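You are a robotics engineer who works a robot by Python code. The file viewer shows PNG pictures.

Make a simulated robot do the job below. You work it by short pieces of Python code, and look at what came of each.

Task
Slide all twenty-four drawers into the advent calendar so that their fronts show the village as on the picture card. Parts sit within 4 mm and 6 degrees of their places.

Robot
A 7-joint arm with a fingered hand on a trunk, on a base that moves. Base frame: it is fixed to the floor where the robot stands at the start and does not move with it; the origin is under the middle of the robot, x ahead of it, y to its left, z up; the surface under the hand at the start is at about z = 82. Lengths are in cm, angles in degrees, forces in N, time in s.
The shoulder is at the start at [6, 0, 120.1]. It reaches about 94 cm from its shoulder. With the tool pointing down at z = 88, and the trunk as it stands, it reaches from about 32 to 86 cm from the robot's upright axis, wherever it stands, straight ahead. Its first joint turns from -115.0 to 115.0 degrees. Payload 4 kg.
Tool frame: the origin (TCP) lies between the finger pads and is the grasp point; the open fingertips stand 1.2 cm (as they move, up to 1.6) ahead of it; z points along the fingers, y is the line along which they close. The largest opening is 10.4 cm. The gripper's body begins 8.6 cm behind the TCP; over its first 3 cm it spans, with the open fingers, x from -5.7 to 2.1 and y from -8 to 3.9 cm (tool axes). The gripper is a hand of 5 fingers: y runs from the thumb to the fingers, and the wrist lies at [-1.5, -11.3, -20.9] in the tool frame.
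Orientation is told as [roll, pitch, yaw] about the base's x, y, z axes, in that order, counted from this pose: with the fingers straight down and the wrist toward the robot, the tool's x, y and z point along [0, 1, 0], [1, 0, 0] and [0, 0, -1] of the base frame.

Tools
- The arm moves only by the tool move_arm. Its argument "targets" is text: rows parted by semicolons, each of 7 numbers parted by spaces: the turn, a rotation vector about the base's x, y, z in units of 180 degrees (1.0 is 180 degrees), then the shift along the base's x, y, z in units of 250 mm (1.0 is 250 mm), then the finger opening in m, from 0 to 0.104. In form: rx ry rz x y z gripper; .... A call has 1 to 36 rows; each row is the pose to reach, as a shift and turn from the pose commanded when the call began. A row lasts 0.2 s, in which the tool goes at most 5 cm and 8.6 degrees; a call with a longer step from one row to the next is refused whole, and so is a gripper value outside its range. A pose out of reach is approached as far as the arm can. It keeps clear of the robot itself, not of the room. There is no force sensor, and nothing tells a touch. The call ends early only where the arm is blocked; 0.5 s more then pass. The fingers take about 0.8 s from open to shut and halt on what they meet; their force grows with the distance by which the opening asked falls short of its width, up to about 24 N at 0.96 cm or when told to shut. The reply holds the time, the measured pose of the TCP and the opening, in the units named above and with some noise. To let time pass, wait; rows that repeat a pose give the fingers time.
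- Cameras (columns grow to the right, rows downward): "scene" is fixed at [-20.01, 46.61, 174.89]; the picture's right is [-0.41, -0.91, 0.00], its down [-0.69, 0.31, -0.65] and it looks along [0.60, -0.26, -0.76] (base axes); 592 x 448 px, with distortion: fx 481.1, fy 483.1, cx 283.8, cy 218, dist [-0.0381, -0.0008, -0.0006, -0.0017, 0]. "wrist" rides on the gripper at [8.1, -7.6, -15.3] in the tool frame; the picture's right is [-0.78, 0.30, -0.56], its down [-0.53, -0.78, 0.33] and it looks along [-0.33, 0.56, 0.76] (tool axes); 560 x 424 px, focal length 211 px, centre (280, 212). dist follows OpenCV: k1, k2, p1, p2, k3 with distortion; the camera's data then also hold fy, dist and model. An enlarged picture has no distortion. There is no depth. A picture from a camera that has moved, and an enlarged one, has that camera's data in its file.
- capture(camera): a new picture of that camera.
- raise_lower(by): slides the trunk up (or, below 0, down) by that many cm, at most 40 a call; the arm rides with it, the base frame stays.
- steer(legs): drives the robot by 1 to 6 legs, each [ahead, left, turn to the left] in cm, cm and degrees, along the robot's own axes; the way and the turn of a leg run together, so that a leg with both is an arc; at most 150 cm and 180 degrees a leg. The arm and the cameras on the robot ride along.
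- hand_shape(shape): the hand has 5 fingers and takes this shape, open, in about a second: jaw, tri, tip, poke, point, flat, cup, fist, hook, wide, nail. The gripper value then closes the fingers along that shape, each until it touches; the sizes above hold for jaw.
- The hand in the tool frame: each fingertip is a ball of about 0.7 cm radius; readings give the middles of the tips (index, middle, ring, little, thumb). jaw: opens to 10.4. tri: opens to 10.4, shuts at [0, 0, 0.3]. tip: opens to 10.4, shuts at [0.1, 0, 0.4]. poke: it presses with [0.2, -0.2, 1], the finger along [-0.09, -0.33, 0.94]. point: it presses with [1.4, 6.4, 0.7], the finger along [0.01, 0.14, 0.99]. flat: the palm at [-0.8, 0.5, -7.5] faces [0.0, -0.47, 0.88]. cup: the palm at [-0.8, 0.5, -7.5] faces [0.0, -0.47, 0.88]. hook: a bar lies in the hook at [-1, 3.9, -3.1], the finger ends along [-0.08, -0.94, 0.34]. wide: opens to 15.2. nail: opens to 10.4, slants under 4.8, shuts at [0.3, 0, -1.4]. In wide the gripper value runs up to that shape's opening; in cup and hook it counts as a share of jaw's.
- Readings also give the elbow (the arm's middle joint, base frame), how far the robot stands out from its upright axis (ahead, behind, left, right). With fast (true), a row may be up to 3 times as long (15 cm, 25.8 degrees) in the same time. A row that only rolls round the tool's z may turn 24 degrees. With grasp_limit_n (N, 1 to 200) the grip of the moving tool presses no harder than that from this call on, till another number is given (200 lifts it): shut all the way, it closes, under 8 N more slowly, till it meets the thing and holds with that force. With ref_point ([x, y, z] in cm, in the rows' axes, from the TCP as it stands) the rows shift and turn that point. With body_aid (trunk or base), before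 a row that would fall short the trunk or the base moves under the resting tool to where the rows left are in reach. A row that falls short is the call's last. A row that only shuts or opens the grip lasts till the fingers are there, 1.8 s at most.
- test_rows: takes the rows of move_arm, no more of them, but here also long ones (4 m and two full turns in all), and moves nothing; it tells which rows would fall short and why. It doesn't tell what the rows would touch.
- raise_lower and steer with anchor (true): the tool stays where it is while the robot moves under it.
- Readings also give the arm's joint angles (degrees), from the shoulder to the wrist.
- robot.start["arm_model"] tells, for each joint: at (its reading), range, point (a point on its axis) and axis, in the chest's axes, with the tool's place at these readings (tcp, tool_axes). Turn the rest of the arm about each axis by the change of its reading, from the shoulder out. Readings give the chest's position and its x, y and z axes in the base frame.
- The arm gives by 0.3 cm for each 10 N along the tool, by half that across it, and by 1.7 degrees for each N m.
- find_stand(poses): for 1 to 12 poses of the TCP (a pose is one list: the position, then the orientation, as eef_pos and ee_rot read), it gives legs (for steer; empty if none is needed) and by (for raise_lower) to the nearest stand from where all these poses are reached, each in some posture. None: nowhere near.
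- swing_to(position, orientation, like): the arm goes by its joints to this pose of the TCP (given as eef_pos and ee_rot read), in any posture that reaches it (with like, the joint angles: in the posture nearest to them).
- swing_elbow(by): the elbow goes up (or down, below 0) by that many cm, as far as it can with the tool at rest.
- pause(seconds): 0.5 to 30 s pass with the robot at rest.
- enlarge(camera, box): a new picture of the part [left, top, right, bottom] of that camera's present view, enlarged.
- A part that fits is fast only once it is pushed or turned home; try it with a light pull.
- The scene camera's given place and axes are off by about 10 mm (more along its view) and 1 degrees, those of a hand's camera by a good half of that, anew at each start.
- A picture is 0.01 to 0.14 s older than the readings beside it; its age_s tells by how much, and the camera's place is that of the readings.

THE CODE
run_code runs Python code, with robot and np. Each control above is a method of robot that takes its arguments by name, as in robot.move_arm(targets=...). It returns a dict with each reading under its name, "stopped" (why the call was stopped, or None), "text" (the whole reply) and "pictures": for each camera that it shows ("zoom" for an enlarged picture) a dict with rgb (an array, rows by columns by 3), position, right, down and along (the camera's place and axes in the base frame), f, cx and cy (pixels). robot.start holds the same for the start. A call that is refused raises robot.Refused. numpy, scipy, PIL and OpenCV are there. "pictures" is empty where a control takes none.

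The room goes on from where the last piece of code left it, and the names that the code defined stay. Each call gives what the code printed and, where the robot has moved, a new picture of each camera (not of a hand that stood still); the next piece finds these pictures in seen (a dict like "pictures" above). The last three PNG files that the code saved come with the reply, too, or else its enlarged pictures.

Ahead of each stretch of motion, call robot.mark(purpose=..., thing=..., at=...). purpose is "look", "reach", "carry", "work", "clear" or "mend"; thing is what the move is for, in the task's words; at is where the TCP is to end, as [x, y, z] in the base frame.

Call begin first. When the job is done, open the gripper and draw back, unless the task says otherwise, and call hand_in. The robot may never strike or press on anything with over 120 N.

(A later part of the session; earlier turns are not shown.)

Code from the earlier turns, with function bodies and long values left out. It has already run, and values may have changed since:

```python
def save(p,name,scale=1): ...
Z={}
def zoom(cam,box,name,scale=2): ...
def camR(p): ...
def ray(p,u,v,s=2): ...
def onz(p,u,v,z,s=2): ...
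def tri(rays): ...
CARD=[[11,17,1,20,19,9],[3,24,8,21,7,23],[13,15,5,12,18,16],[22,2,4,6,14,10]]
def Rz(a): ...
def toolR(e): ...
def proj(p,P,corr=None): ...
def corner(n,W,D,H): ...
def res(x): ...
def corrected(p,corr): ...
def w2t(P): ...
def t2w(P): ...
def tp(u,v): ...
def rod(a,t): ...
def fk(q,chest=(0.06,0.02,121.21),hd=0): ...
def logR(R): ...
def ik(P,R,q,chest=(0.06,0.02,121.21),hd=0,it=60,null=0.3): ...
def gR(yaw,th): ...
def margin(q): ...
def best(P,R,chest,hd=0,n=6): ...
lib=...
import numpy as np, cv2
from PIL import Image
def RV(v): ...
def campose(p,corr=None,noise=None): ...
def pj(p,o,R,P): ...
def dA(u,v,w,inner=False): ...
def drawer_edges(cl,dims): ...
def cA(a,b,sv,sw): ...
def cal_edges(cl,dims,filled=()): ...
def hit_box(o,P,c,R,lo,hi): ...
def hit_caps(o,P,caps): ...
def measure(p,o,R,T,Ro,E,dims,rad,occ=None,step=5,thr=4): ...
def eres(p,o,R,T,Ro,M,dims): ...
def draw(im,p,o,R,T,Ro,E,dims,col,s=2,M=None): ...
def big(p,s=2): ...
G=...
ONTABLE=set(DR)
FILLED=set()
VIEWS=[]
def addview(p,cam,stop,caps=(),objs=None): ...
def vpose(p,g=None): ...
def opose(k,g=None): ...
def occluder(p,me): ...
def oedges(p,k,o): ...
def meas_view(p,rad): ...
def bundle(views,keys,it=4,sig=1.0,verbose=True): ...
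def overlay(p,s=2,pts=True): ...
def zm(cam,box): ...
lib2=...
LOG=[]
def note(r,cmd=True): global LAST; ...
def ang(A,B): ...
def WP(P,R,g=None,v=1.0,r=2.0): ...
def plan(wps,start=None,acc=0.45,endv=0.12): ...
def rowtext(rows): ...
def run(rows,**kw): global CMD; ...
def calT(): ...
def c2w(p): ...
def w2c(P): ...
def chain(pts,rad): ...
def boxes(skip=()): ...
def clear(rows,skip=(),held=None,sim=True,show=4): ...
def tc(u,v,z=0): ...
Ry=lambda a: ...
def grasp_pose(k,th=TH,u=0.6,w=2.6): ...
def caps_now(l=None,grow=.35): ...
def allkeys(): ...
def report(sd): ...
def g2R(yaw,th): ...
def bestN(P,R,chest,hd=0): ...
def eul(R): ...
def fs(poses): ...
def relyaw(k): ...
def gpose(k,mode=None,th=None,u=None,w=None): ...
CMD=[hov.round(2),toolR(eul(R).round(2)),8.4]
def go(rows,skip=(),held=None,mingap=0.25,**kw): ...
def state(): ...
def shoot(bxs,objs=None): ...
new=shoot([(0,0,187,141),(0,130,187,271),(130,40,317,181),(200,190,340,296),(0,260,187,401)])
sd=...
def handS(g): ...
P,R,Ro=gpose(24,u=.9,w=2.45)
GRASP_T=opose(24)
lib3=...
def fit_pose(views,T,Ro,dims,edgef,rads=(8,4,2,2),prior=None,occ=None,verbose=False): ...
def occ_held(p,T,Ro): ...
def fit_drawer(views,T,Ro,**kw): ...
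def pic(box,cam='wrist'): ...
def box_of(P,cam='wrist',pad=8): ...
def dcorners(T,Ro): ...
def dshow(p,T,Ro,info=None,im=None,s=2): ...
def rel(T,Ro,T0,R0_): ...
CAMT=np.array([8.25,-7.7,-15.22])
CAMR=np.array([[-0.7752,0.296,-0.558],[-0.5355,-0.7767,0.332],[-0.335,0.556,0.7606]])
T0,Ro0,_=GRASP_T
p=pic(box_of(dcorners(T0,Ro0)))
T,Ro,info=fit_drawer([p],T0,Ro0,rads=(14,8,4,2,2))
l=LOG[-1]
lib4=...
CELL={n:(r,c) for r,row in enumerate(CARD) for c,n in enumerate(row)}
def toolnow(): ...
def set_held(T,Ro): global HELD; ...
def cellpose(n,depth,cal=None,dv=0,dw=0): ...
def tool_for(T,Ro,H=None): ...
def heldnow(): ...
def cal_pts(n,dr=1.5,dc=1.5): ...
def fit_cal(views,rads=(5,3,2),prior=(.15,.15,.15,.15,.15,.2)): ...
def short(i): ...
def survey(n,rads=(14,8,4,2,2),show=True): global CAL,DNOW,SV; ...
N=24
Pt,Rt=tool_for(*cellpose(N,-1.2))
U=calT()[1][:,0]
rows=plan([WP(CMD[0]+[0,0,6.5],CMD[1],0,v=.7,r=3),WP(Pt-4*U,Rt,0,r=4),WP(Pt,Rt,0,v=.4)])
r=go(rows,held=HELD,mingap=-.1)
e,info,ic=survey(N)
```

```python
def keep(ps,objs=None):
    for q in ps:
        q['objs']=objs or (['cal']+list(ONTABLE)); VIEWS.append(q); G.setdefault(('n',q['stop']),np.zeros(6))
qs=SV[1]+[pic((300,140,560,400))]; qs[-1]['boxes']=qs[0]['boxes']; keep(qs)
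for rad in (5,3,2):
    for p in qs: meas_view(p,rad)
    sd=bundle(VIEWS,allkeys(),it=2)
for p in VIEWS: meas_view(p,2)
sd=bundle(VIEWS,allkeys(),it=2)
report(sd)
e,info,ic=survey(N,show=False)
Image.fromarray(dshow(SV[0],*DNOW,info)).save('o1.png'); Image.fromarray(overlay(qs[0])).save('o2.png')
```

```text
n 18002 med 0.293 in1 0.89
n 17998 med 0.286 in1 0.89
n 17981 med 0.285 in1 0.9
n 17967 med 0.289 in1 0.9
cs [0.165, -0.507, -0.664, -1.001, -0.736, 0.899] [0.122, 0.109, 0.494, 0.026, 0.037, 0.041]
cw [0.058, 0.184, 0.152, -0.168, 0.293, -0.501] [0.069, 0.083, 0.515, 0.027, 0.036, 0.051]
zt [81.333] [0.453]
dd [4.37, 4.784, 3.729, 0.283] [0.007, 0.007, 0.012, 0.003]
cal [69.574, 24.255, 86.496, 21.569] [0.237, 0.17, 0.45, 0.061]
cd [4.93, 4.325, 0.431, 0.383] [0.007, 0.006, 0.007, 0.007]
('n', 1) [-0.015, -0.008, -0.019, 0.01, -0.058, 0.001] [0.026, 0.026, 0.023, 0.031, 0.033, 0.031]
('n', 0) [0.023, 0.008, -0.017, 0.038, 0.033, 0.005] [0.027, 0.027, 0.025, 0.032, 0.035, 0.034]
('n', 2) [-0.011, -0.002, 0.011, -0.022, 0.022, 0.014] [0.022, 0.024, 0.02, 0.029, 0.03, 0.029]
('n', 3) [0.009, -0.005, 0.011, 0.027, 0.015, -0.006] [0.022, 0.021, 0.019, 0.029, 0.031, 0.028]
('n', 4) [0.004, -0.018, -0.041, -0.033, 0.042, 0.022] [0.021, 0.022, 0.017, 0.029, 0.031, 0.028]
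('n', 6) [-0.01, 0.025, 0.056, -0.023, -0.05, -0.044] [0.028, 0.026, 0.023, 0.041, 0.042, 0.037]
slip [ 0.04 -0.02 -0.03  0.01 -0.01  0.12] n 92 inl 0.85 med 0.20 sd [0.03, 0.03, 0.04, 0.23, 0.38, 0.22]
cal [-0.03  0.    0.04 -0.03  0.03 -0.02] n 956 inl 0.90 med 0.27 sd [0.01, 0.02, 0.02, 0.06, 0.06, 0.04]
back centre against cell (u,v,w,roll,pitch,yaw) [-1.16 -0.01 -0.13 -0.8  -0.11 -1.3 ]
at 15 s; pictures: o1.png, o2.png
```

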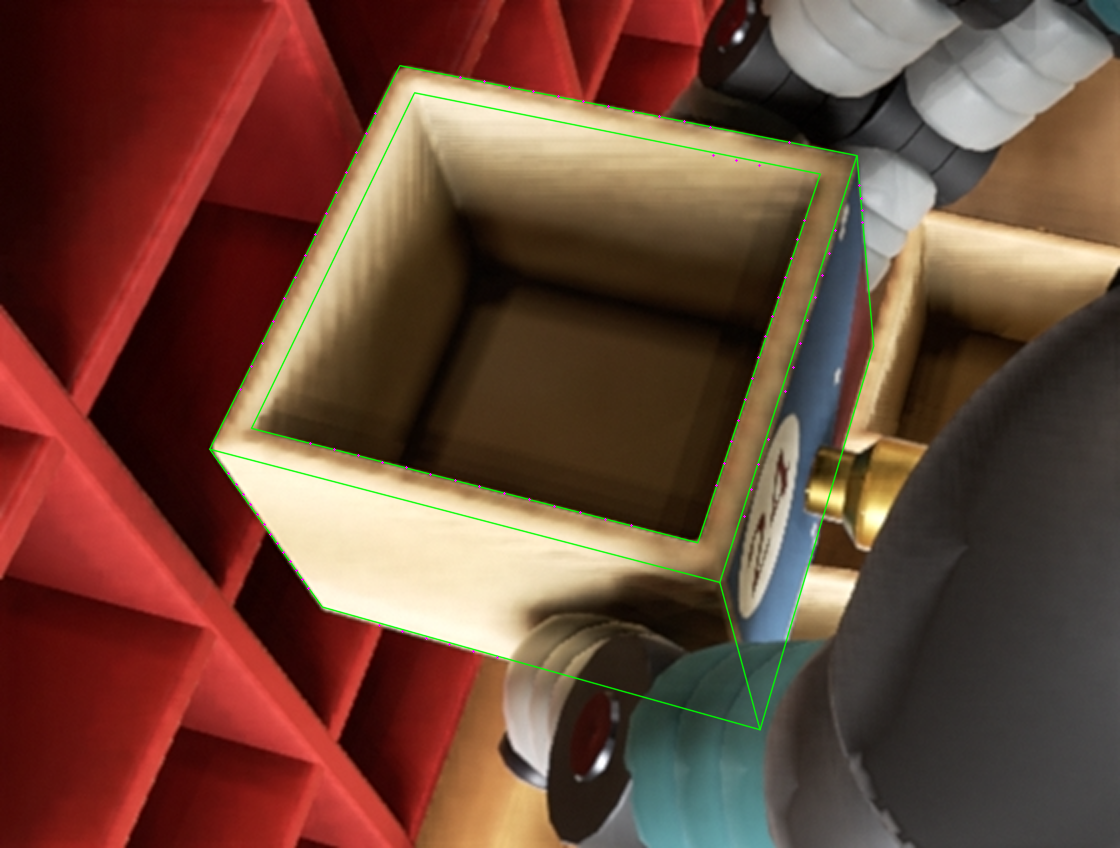

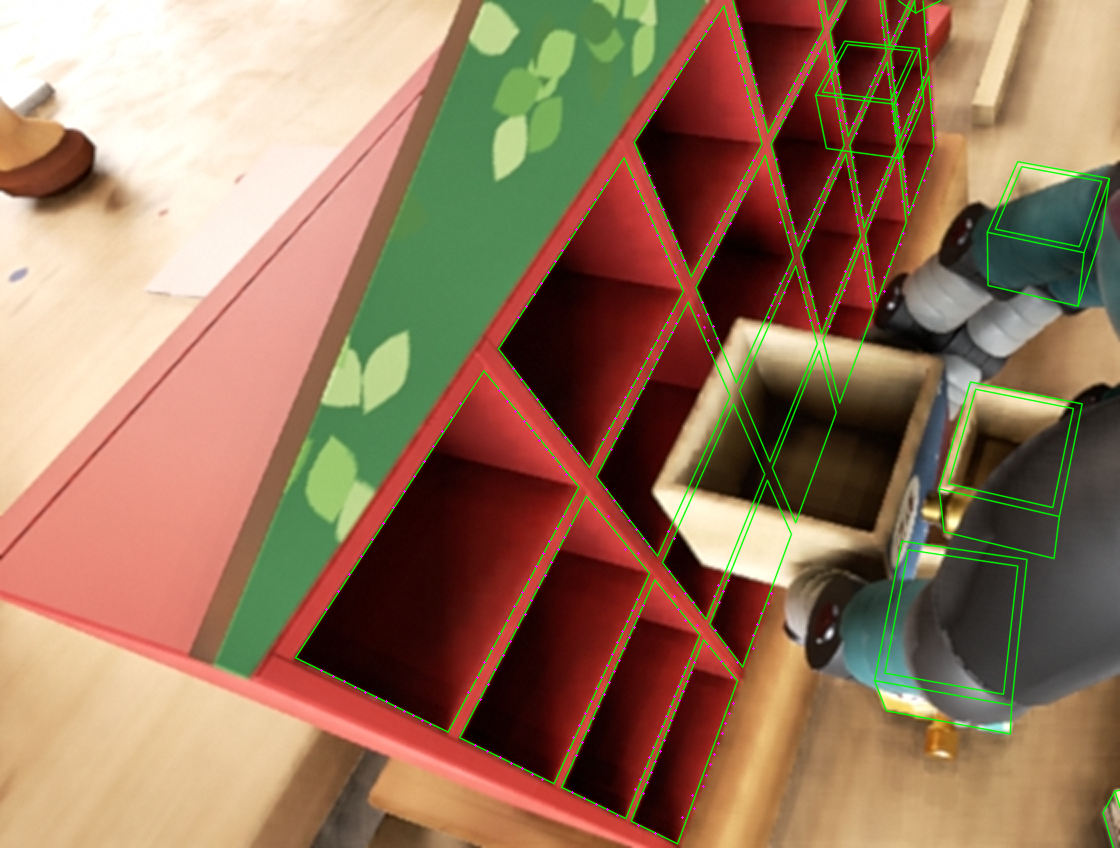

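```python
lib=lib.replace("2,14))):","2,p.get('mx',14)))):"); exec(lib); open('lib.py','w').write(lib)
lib3=lib3.replace("filled=set(FILLED),objs=[])","filled=set(FILLED),objs=[],mx=30)"); exec(lib3); open('lib3.py','w').write(lib3)
def cmd_for(Pd,Rd):
    """command that brings the measured tool to this pose, allowing for the present offset"""
    P,R=toolnow(); return Pd+(CMD[0]-P),(CMD[1]@R.T)@Rd
def at_depth(n,depth,**kw): return cmd_for(*tool_for(*cellpose(n,depth,CAL,**kw)))
Pa,Ra=at_depth(N,-0.3)
rows=plan([WP(Pa,Ra,0,v=.1)],endv=.05); print(len(rows))
r=run(rows)
e,info,ic=survey(N,rads=(6,3,2,2)); state()
```

```text
2
slip [-0.02 -0.01  0.05 -0.03 -0.08 -0.05] n 173 inl 0.79 med 0.18 sd [0.02, 0.02, 0.03, 0.17, 0.25, 0.16]
cal [-0.01 -0.04  0.    0.01 -0.   -0.06] n 911 inl 0.90 med 0.27 sd [0.01, 0.02, 0.02, 0.06, 0.06, 0.04]
back centre against cell (u,v,w,roll,pitch,yaw) [-0.27  0.09 -0.02  0.23 -0.21  0.25]
err [0.06 0.07 0.02] [-0.14 -0.01  0.25] cam [  8.14  -7.79 -15.13] g 3.92 q [-34, 58, 11, 84, 92, -55, 9] ft [[0.86, 2.68, 0.49], [-0.9, 2.75, 0.34], [0.04, -2.77, 0.34]]
at 16 s; pictures: scene, wrist, o1.png
```

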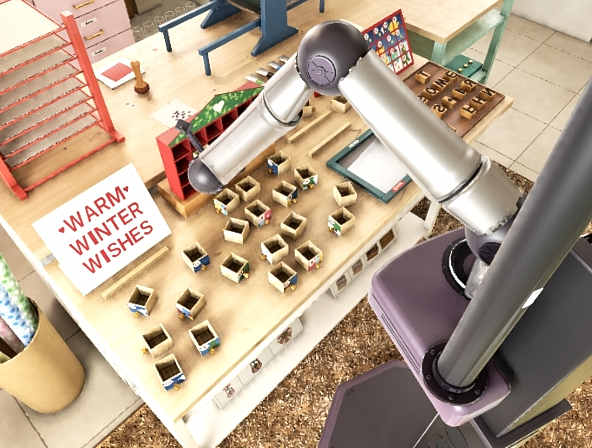

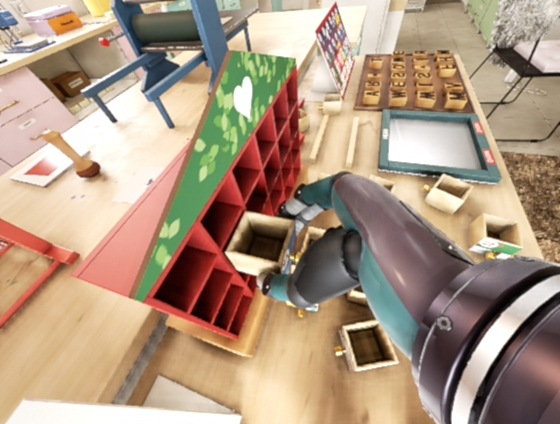

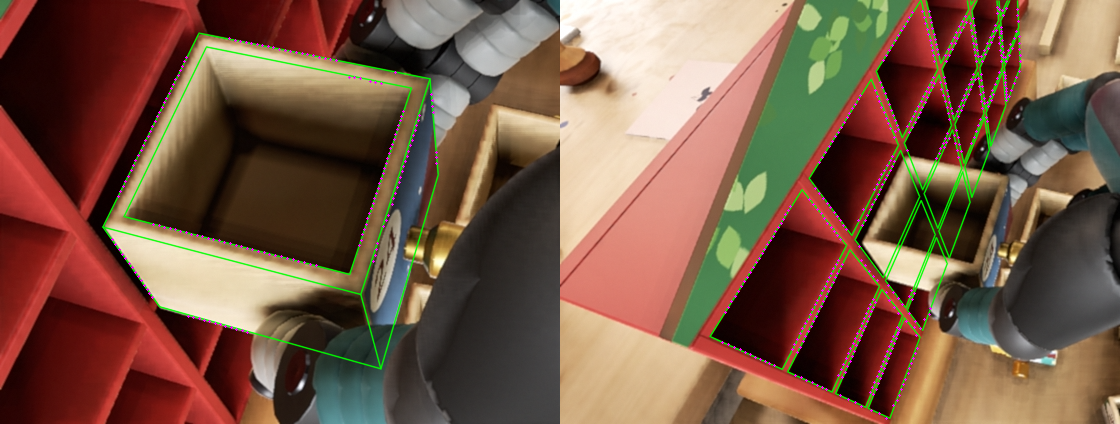

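```python
def shift_to(n,depth,dv=0,dw=0):
    """straight shift that brings the drawer's back centre to this depth, no turn"""
    d=G['dd']; bk=np.array([d[1],0,d[2]/2]); Tt,Rt=cellpose(n,depth,CAL,dv,dw); return CMD[0]+(Tt+Rt@bk)-(DNOW[0]+DNOW[1]@bk)
rows=[(shift_to(N,-.15),CMD[1],0),(shift_to(N,.1),CMD[1],0),(shift_to(N,.45),CMD[1],0)]
r=run(rows)
lib3=lib3.replace("|hit_box(o,P,T,Ro,np.array([-1.7,-.6,1.2]),np.array([-.05,.6,2.4]))","|hit_box(o,P,T,Ro,np.array([-1.7,-.6,1.2]),np.array([-.05,.6,2.4]))|hit_box(o,P,*calT(),np.array([-.1,-15.1,0]),np.array([5.4,15.1,17.6]))"); exec(lib3); open('lib3.py','w').write(lib3)
e,info,ic=survey(N,rads=(10,5,3,2)); state()
```

```text
slip [ 0.    0.03  0.04  0.13 -0.18  0.62] n 130 inl 0.76 med 0.13 sd [0.02, 0.03, 0.04, 0.2, 0.25, 0.19]
cal [-0.14 -0.03  0.08  0.02  0.02 -0.06] n 833 inl 0.89 med 0.26 sd [0.01, 0.02, 0.02, 0.07, 0.06, 0.04]
back centre against cell (u,v,w,roll,pitch,yaw) [ 0.47 -0.01  0.09  0.35 -0.36  0.88]
err [0.11 0.11 0.05] [-0.14 -0.01  0.25] cam [  8.16  -7.72 -15.28] g 3.86 q [-34, 59, 11, 82, 93, -55, 7] ft [[0.89, 2.68, 0.34], [-0.9, 2.75, 0.34], [-0.02, -2.77, 0.31]]
at 17 s; pictures: scene, wrist, o1.png
```

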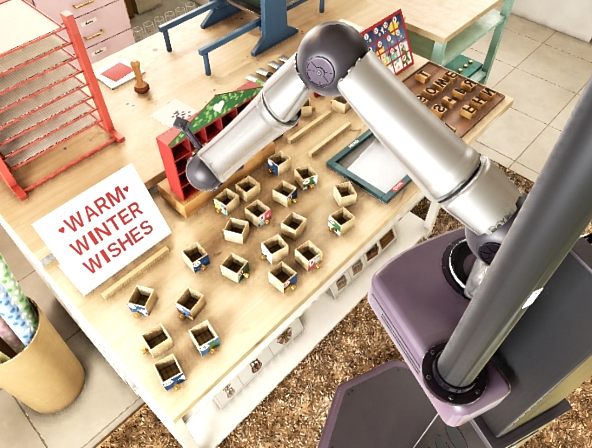

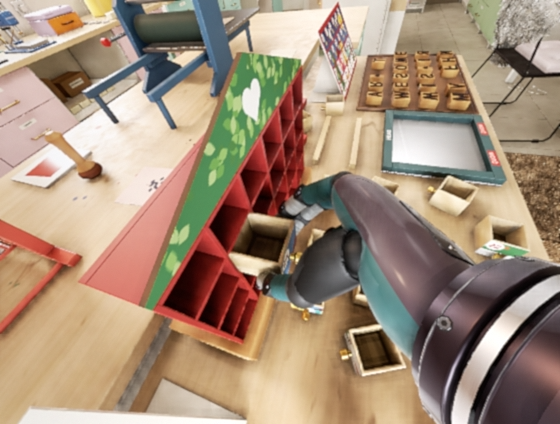

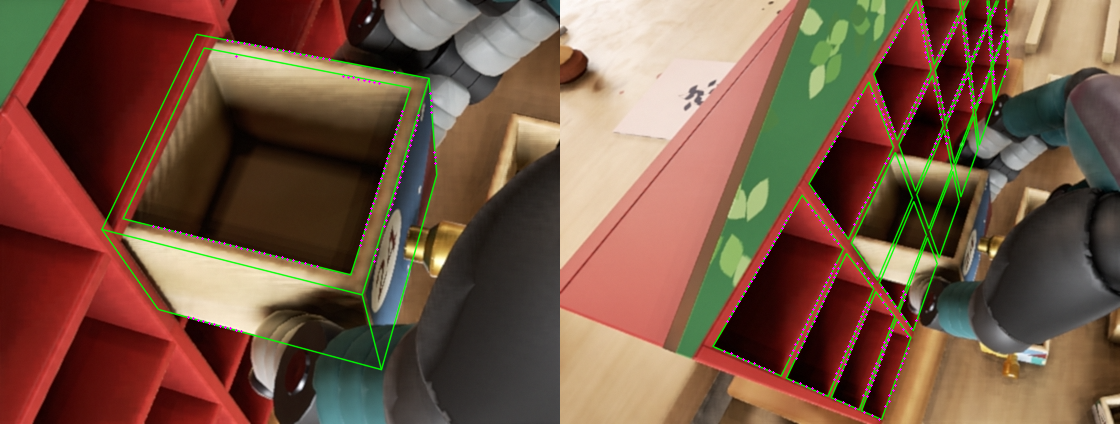

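```python
NSIG=np.array([.07,.07,.07,.06,.06,.06])
Pn=shift_to(N,1.85,dw=-.02)
r=run(plan([WP(Pn,CMD[1],0,v=.12)],endv=.06))
e,info,ic=survey(N,rads=(8,4,3,2)); state()
# cell depth and knob length from the earlier still pictures
def onplane(p,u,v,T,n,s=2):
    o,R=vpose(p); d=np.array([((u+.5)/s-.5-p['cx'])/p['f'],((v+.5)/s-.5-p['cy'])/p['f'],1])@R; return o+d*((T-o)@n)/(d@n)
Tc,Rc=calT(); p=VIEWS[9]
for uv in [(235,217),(87,103),(66,91),(413,845),(260,725),(249,717)]: print((onplane(p,*uv,Tc+Rc@[0,15.0,0],Rc[:,1])-Tc)@Rc)
p=[v for v in VIEWS if v['stop']==4][3]; T,Ro,d=opose(13)
for uv in [(88,226),(127,178),(127,254),(188,178),(188,258),(193,218),(105,206),(105,241)]: print((onplane(p,*uv,T+[0,0,d[2]/2],Ro[:,2])-T)@Ro)
```

```text
slip [ 0.01  0.01 -0.02 -0.05 -0.38 -0.19] n 111 inl 0.72 med 0.28 sd [0.03, 0.04, 0.05, 0.34, 0.36, 0.23]
cal [-0.05  0.01 -0.02 -0.01  0.09  0.05] n 738 inl 0.85 med 0.26 sd [0.01, 0.02, 0.03, 0.08, 0.06, 0.05]
back centre against cell (u,v,w,roll,pitch,yaw) [ 1.79  0.    0.08  0.28 -0.77  0.72]
err [-0.15 -0.09  0.06] [-0.23 -0.05  0.25] cam [  8.16  -7.77 -15.26] g 3.86 q [-33, 60, 12, 79, 93, -55, 5] ft [[0.89, 2.68, 0.34], [-0.9, 2.75, 0.34], [0.08, -2.93, 0.36]]
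[-0.12 15.   17.6 ]
[ 4.49 15.   17.65]
[ 5.21 15.   17.52]
[-0.48 15.    0.36]
[ 4.85 15.    0.12]
[ 5.25 15.    0.07]
[-0.31  0.63  1.86]
[-0.67 -0.17  1.86]
[-0.96  1.1   1.86]
[-1.53 -0.14  1.86]
[-1.81  1.19  1.86]
[-1.74  0.54  1.86]
[-0.46  0.3   1.86]
[-0.6   0.88  1.86]
at 18 s; pictures: scene, wrist, o1.png
```

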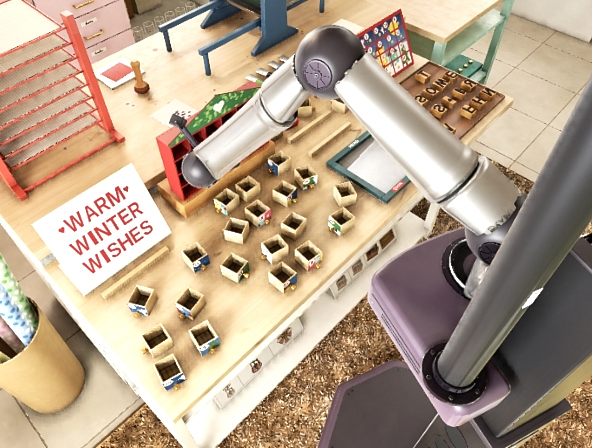

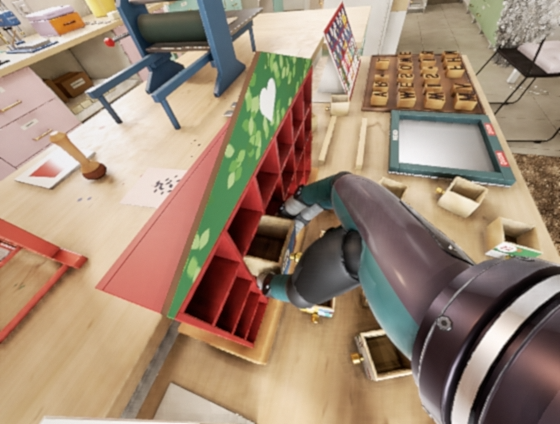

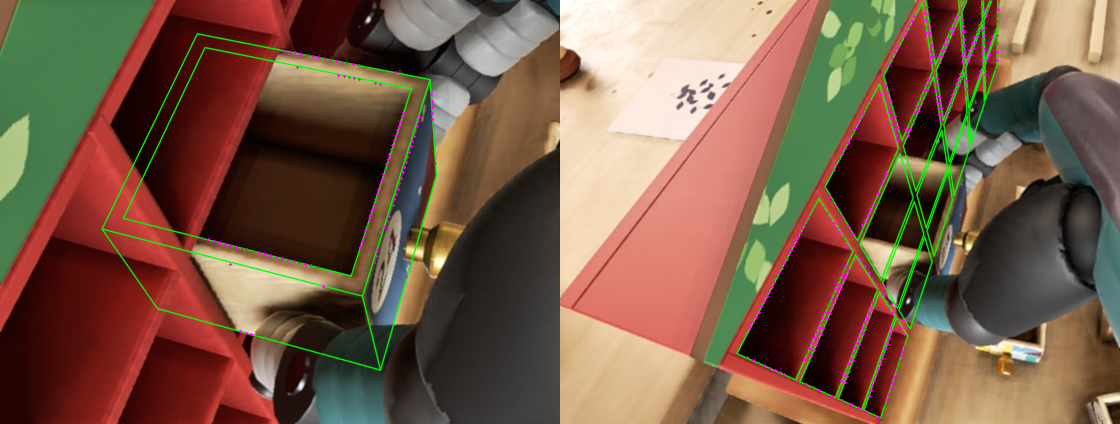

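```python
p=[v for v in VIEWS if v['stop']==4][3]; T,Ro,d=opose(13)
for uv in [(88,226),(127,216),(191,218)]: print((onplane(p,*uv,T,Ro[:,1])-T)@Ro)
def knob_draw(im,p,T,Ro,s=2,w=1.25,L=1.65,r=.55):
    o,R=vpose(p); a=np.linspace(0,2*np.pi,24)
    for u,rr in ((-L,r),(-L+.85,r),(0,.3)):
        uv,_=pj(p,o,R,np.c_[np.full(24,u),rr*np.cos(a),w+rr*np.sin(a)]@Ro.T+T); cv2.polylines(im,[(((uv+.5)*s-.5)*16).astype(np.int32)],True,(0,0,255),1,cv2.LINE_AA,4)
im=big(VIEWS[4])
for k in (12,15,9,14,'U2'): knob_draw(im,VIEWS[4],*opose(k)[:2])
p=[v for v in VIEWS if v['stop']==3][3]; im2=big(p)
for k in (13,14,21,24): knob_draw(im2,p,*opose(k)[:2])
Image.fromarray(np.vstack([im[:450,:1120],im2[:620]])).save('o1.png')
```

```text
[0.17 0.   1.  ]
[-0.48  0.    1.21]
[-1.37  0.    1.13]
at 18 s; pictures: o1.png
```

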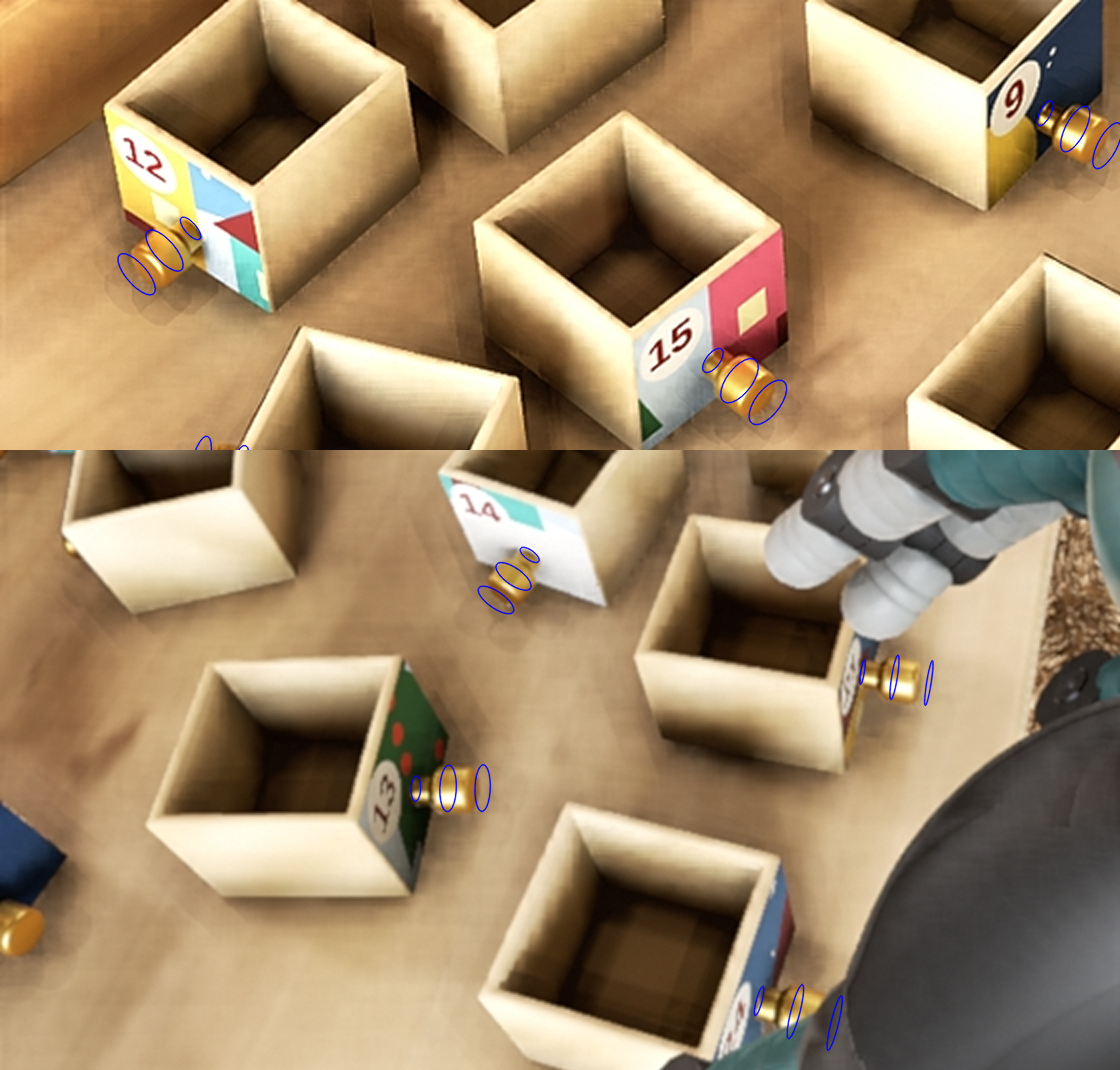

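```python
lib2=lib2.replace("[-1.6,-.55,1.3],[0,.55,2.4]","[-1.4,-.53,.67],[0,.53,1.73]").replace("*G['cd'][1]-.1],R,[-1.6,-.55,-.55],[0,.55,.55]","*G['cd'][1]-.77],R,[-1.4,-.53,-.53],[0,.53,.53]")
_h=handS; _L=LOG; exec(lib2); handS=_h; LOG=_L
lib3=lib3.replace("np.array([-1.7,-.6,1.2]),np.array([-.05,.6,2.4])","np.array([-1.5,-.6,.6]),np.array([-.05,.6,1.8])"); exec(lib3)
def occluder(p,me):
    def f(o,P):
        h=hit_caps(o,P,p['caps'])
        for k in p['table']:
            T,Ro,d=opose(k)
            if k!=me: h|=hit_box(o,P,T,Ro,np.array([-.1,-d[0]/2-.1,0]),np.array([d[1]+.1,d[0]/2+.1,d[2]+.1]))
            h|=hit_box(o,P,T,Ro,np.array([-1.5,-.6,.6]),np.array([-.05,.6,1.8]))
        T,Ro,d=opose('cal')
        if me!='cal':
            h|=hit_box(o,P,T,Ro,np.array([0,-15.1,0]),np.array([5.4,15.1,17.6]))|hit_box(o,P,T,Ro,np.array([-1.6,-16.6,-5]),np.array([7,16.6,0]))|hit_box(o,P,T,Ro,np.array([0,-12,17]),np.array([.5,12,23]))
        for (rr,cc) in p['filled']:
            h|=hit_box(o,P,T+Ro@[0,(2.5-cc)*d[0],(3.5-rr)*d[1]-.77],Ro,np.array([-1.6,-.65,-.65]),np.array([-.05,.65,.65]))
        for (T2,R2,lo,hi) in p.get('boxes',[]): h|=hit_box(o,P,T2,R2,lo,hi)
        return h
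    return f
REL=5.2
def push_rows(n,mode=1,end=0.8):
    """let go, take the leading fingertip behind the front above the knob, push home"""
    Tc,Rc=CAL; Pt,Rt=toolnow(); T,Ro=DNOW; d=G['dd']
    tip=np.array([.9,REL/2+.62,.4]) if mode==1 else np.array([-.9,REL/2+.62,.4])
    home,_=cellpose(n,d[1],CAL); cur=(Pt+Rt@tip-home)@Rc; f=((T-home)@Rc)[0]
    at=lambda u,v,w: CMD[0]+Rc@(np.array([u,v,w])-cur)
    R=CMD[1]
    return [(CMD[0],R,REL)]+plan([WP(at(f-1.65,cur[1],cur[2]-.1),R,REL,v=.45,r=1.0),WP(at(f-1.65,0,2.45),R,REL,v=.45,r=.9),WP(at(f+.3,0,2.5),R,REL,v=.22,r=.5),WP(at(-end,0,2.6),R,REL,v=.16)],start=(CMD[0],R,REL),endv=.05)
rows=push_rows(N); print([(w2c(P).round(1).tolist()) for P,_,_ in rows])
robot.mark(purpose='work',thing='drawer 24',at=rows[-1][0].round(1).tolist())
r=go(rows,mingap=-.05); 
def home_view(n,name='o1.png'):
    T,Ro=cellpose(n,G['dd'][1]); p=pic(box_of(np.r_[cal_pts(n,.8,.8)],pad=4)); q=pic(box_of(cal_pts(n,4,6),pad=2))
    Tc,Rc,ic=fit_cal([p,q]); print('cal',rel(Tc,Rc,*calT()),short(ic)); T,Ro=cellpose(n,G['dd'][1],(Tc,Rc),dw=-.1)
    im=big(p); o,R=vpose(p); d=G['dd']
    for du,col in ((0,(0,255,0)),(-.4,(0,0,255))):
        uv,_=pj(p,o,R,np.array([[du,-d[0]/2,d[2]],[du,d[0]/2,d[2]],[du,d[0]/2,0]])@Ro.T+T); cv2.polylines(im,[(((uv+.5)*2-.5)*16).astype(np.int32)],False,col,1,cv2.LINE_AA,4)
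    Image.fromarray(im).save(name); Pt,Rt=toolnow(); print('tips',((LOG[-1]['ft'][[0,1,4]]@Rt.T+Pt-T)@Ro).round(2).tolist())
home_view(N); state()
```

```text
[[-2.1, 7.4, 16.5], [-3.6, 7.4, 16.4], [-5.4, 7.8, 16.4], [-5.5, 9.7, 16.3], [-4.7, 10.6, 16.3], [-3.8, 10.6, 16.4], [-3.0, 10.6, 16.4], [-2.3, 10.6, 16.4], [-1.7, 10.6, 16.5]]
9 rows; gaps [('cal', 0.1, 8, [1, 3, 0]), ('gable', 3.0, 8, [1, 4, -4]), ('gable2', 3.0, 8, [1, 4, -4]), ('plinth', 9.8, 8, [-1, 3, 0])] margin 55 err 0.0 [-33, 64, 16, 73, 93, -60, 2]
cal [-0.01 -0.    0.05 -0.06 -0.03 -0.04] n 851 inl 0.83 med 0.24 sd [0.01, 0.02, 0.02, 0.07, 0.04, 0.04]
tips [[-1.12, -0.32, 2.67], [-2.31, -0.32, 1.55], [-1.68, 6.44, 2.22]]
err [-0.11 -0.27 -0.06] [-0.23 -0.05 -0.25] cam [  8.11  -7.64 -15.36] g 5.22 q [-36, 62, 13, 75, 95, -59, 3] ft [[0.77, 3.3, 0.37], [-0.87, 3.32, 0.39], [-0.02, -3.45, 0.38]]
at 21 s; pictures: scene, wrist, o1.png
```

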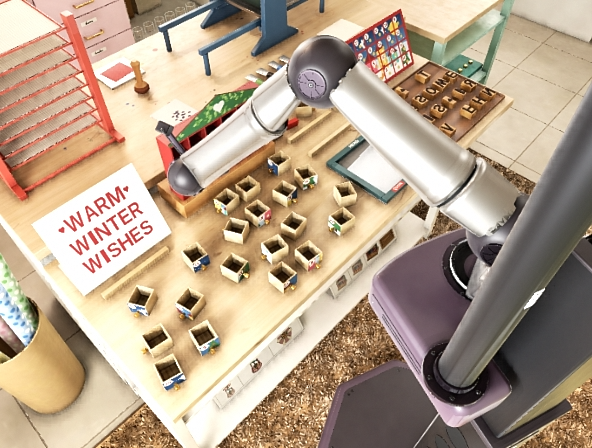

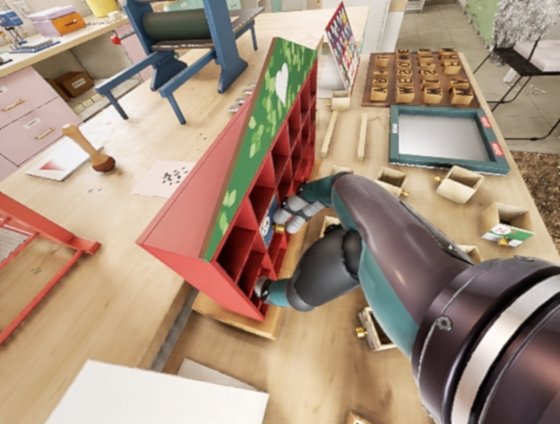

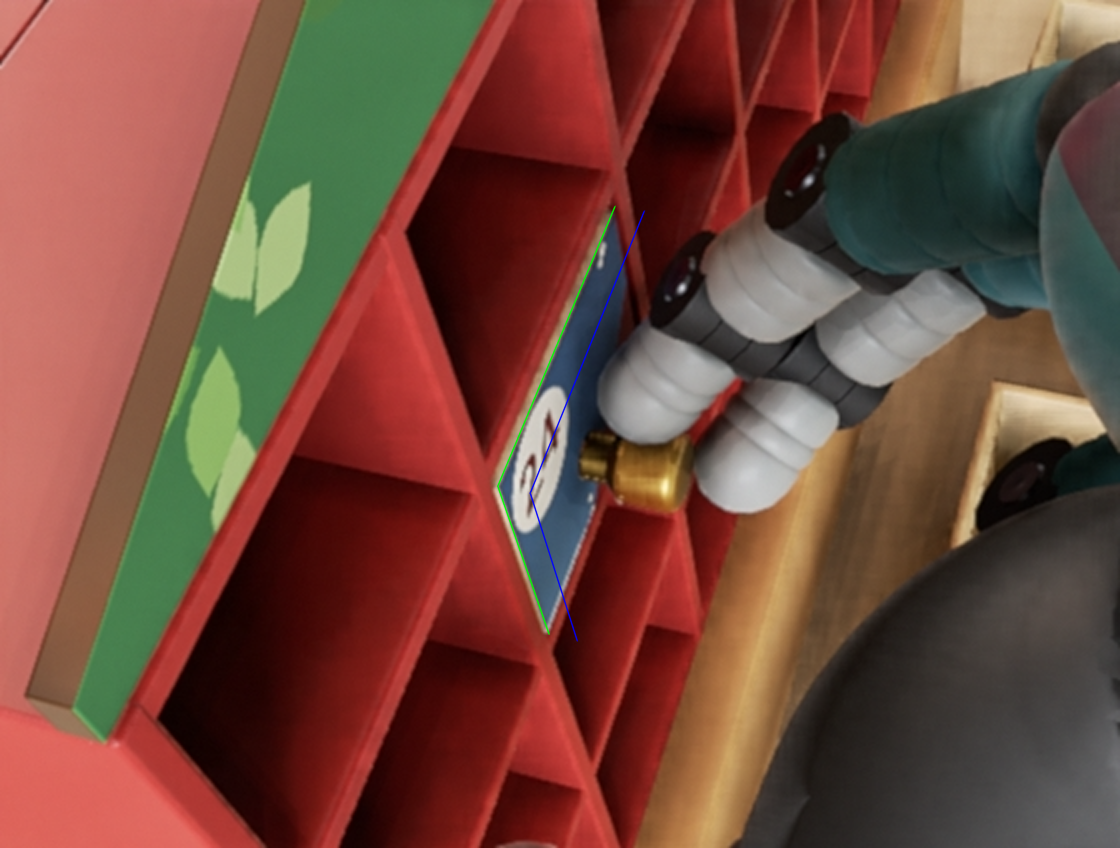

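```python
FILLED.add(CELL[24]); DONE=[24]
def front(p,T,Ro,n=150):
    d=G['dd']; o,R=vpose(p); vv,ww=np.meshgrid(np.linspace(d[0]/2+.2,-d[0]/2-.2,n),np.linspace(d[2]+.2,-.2,int(n*.87)))
    P=np.c_[np.zeros(vv.size),vv.ravel(),ww.ravel()]@Ro.T+T; uv,zz=pj(p,o,R,P)
    if (o-T)@Ro[:,0]>-.5 or zz.min()<1: return None,0
    ok=(uv>=0).all(1)&(uv[:,0]<p['rgb'].shape[1])&(uv[:,1]<p['rgb'].shape[0])&~hit_caps(o,P,p['caps'])
    uv=uv.astype(np.float32).reshape(*vv.shape,2); a=abs(np.linalg.det(np.array([uv[0,-1]-uv[0,0],uv[-1,0]-uv[0,0]])))*ok.mean()**2
    return cv2.remap(p['rgb'],uv[...,0],uv[...,1],cv2.INTER_CUBIC),a
def fronts(keys,views=None,name='o1.png'):
    rowsI=[]
    for k in keys:
        c=[front(p,*opose(k)[:2]) for p in (views or VIEWS) if k in p['table']]; c=sorted([a for a in c if a[1]>30],key=lambda a:-a[1])[:4]
        ims=[a[0].copy() for a in c]+[np.zeros((130,150,3),np.uint8) for _ in range(5-len(c))]; cv2.putText(ims[-1],str(k),(5,30),0,.8,(255,255,255),2); rowsI.append(np.hstack(ims)); print(k,[int(a[1]) for a in c])
    Image.fromarray(np.vstack(rowsI)).save(name)
fronts(['U1','U2','U3','U4','U5',6])
pc=dict(Z['full']); o,Rr=campose(pc,G['cs']); pc.update(position=o,right=Rr[0],down=Rr[1],along=Rr[2])
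print('bin foot',[w2c(onz(pc,*a,0)).round() for a in [(172,750),(100,822),(150,795)]])
for z in (40,60,80,100): print(z,[w2c(onz(pc,*a,z)).round()[:2] for a in [(80,630),(0,715),(0,510),(0,575),(60,660)]])
zoom('scene',[0,230,150,420],'bin',1)
```

```text
U1 [315]
U2 [636, 106, 60]
U3 []
U4 [4163, 4156, 2891, 2891]
U5 []
6 [943, 748, 356, 286]
bin foot [array([ 30.,  59., -81.]), array([ 27.,  76., -81.]), array([ 25.,  67., -81.])]
40 [array([34., 58.]), array([30., 74.]), array([67., 56.]), array([54., 62.]), array([32., 63.])]
60 [array([18., 57.]), array([14., 71.]), array([46., 56.]), array([35., 61.]), array([16., 61.])]
80 [array([ 2., 57.]), array([-1., 68.]), array([25., 56.]), array([16., 60.]), array([ 0., 60.])]
100 [array([-14.,  56.]), array([-17.,  65.]), array([ 4., 55.]), array([-3., 59.]), array([-16.,  59.])]
at 21 s; pictures: o1.png, bin.png
```

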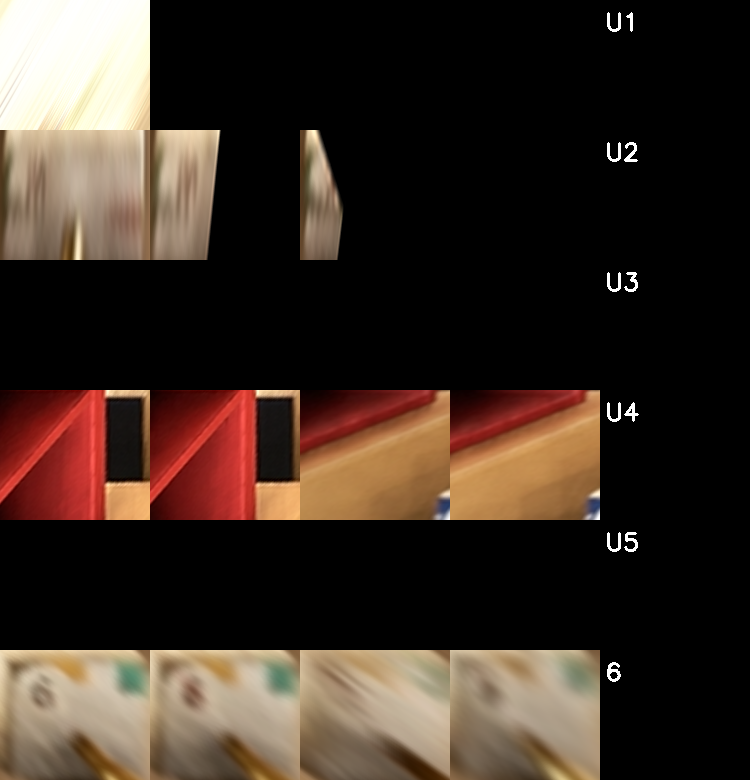

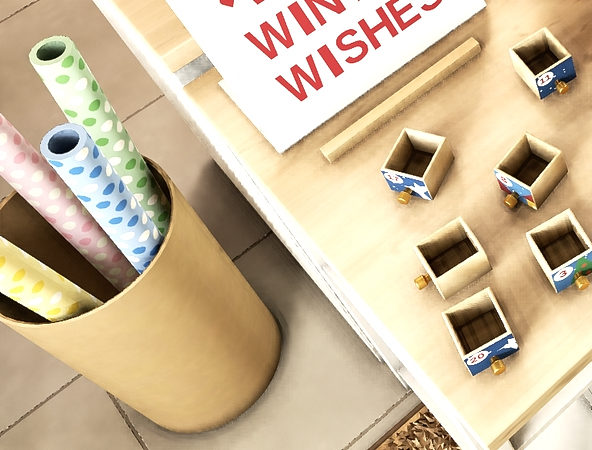

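```python
lib5=r'''
def rename(a,b):
    G[('d',b)]=G.pop(('d',a)); ONTABLE.discard(a); ONTABLE.add(b)
    for p in VIEWS:
        p['objs']=[b if k==a else k for k in p['objs']]; p['table']={b if k==a else k for k in p['table']}
        if a in p.get('M',{}): p['M'][b]=p['M'].pop(a)
GP={1:dict(th=42,u=.95,w=2.45),2:dict(th=46,u=.9,w=2.4)}
def gpose(k,mode=None,th=None,u=None,w=None):
    T,Ro,d=opose(k); mode=mode or (2 if relyaw(k)<-45 else 1); g=GP[mode]
    return T+Ro@[g['u'] if u is None else u,0,g['w'] if w is None else w],(gR if mode==1 else g2R)(G[('d',k)][2],th or g['th']),Ro
def mid_R(Ra,Rb,s): return RV(np.degrees(logR(Rb@Ra.T))*s)@Ra
def reach_rows(k,mode=None,th=None,op=6.0,vias=(),back=4,up=6.5,out=1.5,fromcal=True):
    P,R,Ro=gpose(k,mode,th); U=calT()[1][:,0]; w=[]
    if fromcal:
        z=max(CMD[0][2]+.5,G['zt'][0]+9.5); w.append(WP(np.r_[(CMD[0]-back*U)[:2],z],CMD[1],CMD[2],r=3))
    w+=list(vias)+[WP(P+Ro@[-out,0,up],R,op,r=3),WP(P,R,op,v=.42)]
    return plan(w)
def reach(k,rows=None,mingap=.15,**kw):
    rows=rows or reach_rows(k,**kw); robot.mark(purpose='reach',thing='drawer %s'%k,at=rows[-1][0].round(1).tolist()); go(rows,mingap=mingap)
def look_drawer(k,show=True):
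    T0,Ro0,d=opose(k); p=pic(box_of(dcorners(T0,Ro0),pad=12)); T,Ro,info=fit_drawer([p],T0,Ro0,rads=(12,6,3,2),prior=(.4,.4,.12,.3,.3,4))
    print('drawer',k,'against model',rel(T,Ro,T0,Ro0),short(info))
    if show: Image.fromarray(dshow(p,T,Ro,info,s=1)).save('o2.png')
    return T,Ro,info
def grab(k,mode=None,th=None,force=4):
    global MODE
    T,Ro,info=look_drawer(k); assert info['inl']>.6 and info['n']>40
    MODE=mode or (2 if relyaw(k)<-45 else 1); g=GP[MODE]; Pt,Rt=toolnow(); e=np.array([g['u'],0,g['w']])-(Pt-T)@Ro; print('grasp offset',e)
    assert np.abs(e).max()<.7
    e[1]=0 if abs(e[1])<.2 else e[1]; P=CMD[0]+Ro@e*(np.linalg.norm(e)>.12)
    run([(P,CMD[1],min(CMD[2],5.3)),(P,CMD[1],0.0)],grasp_limit_n=force); ONTABLE.discard(k)
    p=pic(box_of(dcorners(T,Ro),pad=12)); T1,Ro1,info=fit_drawer([p],T,Ro,rads=(16,8,4,2)); set_held(T1,Ro1)
    l=LOG[-1]; Pt,Rt=toolnow(); print('closed',l['g'],rel(T1,Ro1,T,Ro),short(info),'tips',((l['ft'][[0,1,4]]@Rt.T+Pt-T1)@Ro1).round(2).tolist())
    Image.fromarray(dshow(p,T1,Ro1,info,s=1)).save('o2.png'); assert 3.5<l['g']<4.6
def carry_rows(n,vias=(),up=6.5,gap=.9,run_in=4.5,lift=None):
    Pt,Rt=tool_for(*cellpose(n,-gap)); U=calT()[1][:,0]; pre=Pt-run_in*U
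    return plan([WP(CMD[0]+([0,0,up] if lift is None else lift),CMD[1],0,v=.7,r=3)]+list(vias)+[WP(pre,Rt,0,r=3.5),WP(Pt,Rt,0,v=.4)],endv=.06)
def carry(n,rows=None,mingap=.3,**kw):
    rows=rows or carry_rows(n,**kw); robot.mark(purpose='carry',thing='drawer %s'%n,at=tool_for(*cellpose(n,1.8))[0].round(1).tolist()); go(rows,held=HELD,mingap=mingap)
    return survey(n)
def lead():
    """how far the leading fingertip's middle stands behind the drawer's front"""
    return ((LOG[-1]['ft'][[0,1,4]]-HELD[0])@HELD[1])[:,0].max()
'''
open('lib5.py','w').write(lib5); exec(lib5)
rename('U2',2)
N=21; reach(N,mingap=.05); state(); grab(N)
```

```text
12 rows; gaps [(5, 0.6, 11, [-1, 5, -2]), (21, 0.8, 10, [0, -4, 0]), ('knob11', 0.8, 0, [1, 3, 0]), ('table', 0.8, 11, [-1, 4, 0])] margin 32 err 0.0 [-56, 71, 14, 114, 86, -67, 61]
Traceback (most recent call last):
  File "code32", line 48, in <module>
    N=21; reach(N,mingap=.05); state(); grab(N)
                               ~~~~~^^
  File "code21", line 13, in state
    l=LOG[-1]; print('err',(l['P']-l['cmd'][0]).round(2),np.degrees(logR(l['R']@l['cmd'][1].T)).round(2),'cam',((l['cam'][0]-l['cmd'][0])@l['cmd'][1]).round(2),'g',l['g'],'q',l['q'].round().astype(int).tolist(),'ft',l['ft'][[0,1,4]].tolist())
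                                                                                                                 ~~~~~~~~^^^
TypeError: 'NoneType' object is not subscriptable
at 24 s; pictures: scene, wrist
```

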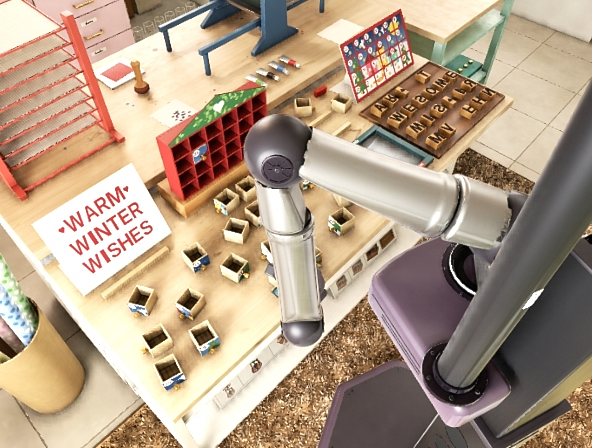

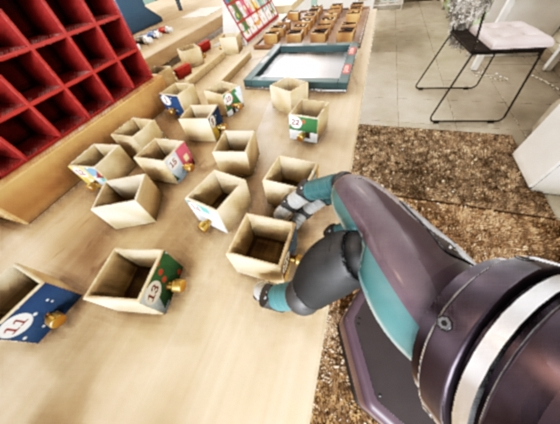

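```python
def state():
    l=LOG[-1]; Rc=calT()[1]; print('t',l['t'],'err',((l['P']-l['cmd'][0])@Rc).round(2),(np.degrees(logR(l['R']@l['cmd'][1].T))@Rc).round(2),'g',l['g'],'q',l['q'].round().astype(int).tolist())
state(); grab(N); e,info,ic=carry(N); state(); print(lead())
```

```text
t 23.9 err [0.04 0.04 0.09] [ 0.1  -0.    0.07] g 5.82 q [-57, 72, 14, 115, 86, -67, 63]
drawer 21 against model [-0.08  0.16 -0.09  0.05  0.11 -0.32] n 212 inl 0.90 med 0.24 sd [0.02, 0.02, 0.02, 0.15, 0.18, 0.16]
grasp offset [0.04 0.03 0.02]
closed 4.03 [-0.01 -0.25  0.05  0.16  0.24  1.5 ] n 197 inl 0.86 med 0.31 sd [0.02, 0.02, 0.04, 0.18, 0.29, 0.18] tips [[1.6, -2.5, 2.72], [0.51, -2.64, 1.58], [1.17, 3.0, 2.12]]
12 rows; gaps [('cal', 0.9, 11, [1, 2, 4]), (5, 1.4, 0, [-1, 4, -2]), ('table', 1.6, 0, [1, -2, 4]), (14, 2.5, 0, [1, 2, 4])] margin 31 err 0.0 [-28, 56, 5, 88, 88, -47, 10]
slip [ 0.04  0.05 -0.02  0.03  0.56 -0.8 ] n 164 inl 0.80 med 0.13 sd [0.02, 0.02, 0.03, 0.17, 0.24, 0.16]
cal [-0.05  0.1   0.03  0.02 -0.05  0.03] n 898 inl 0.88 med 0.28 sd [0.01, 0.01, 0.02, 0.06, 0.06, 0.05]
back centre against cell (u,v,w,roll,pitch,yaw) [-0.74 -0.05 -0.2   0.2   0.7  -0.88]
t 28.7 err [ 0.24 -0.   -0.05] [ 0.13  0.19 -0.09] g 3.92 q [-28, 56, 4, 90, 88, -46, 11]
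1.5631142726895721
at 29 s; pictures: scene, wrist, o2.png, o1.png
```

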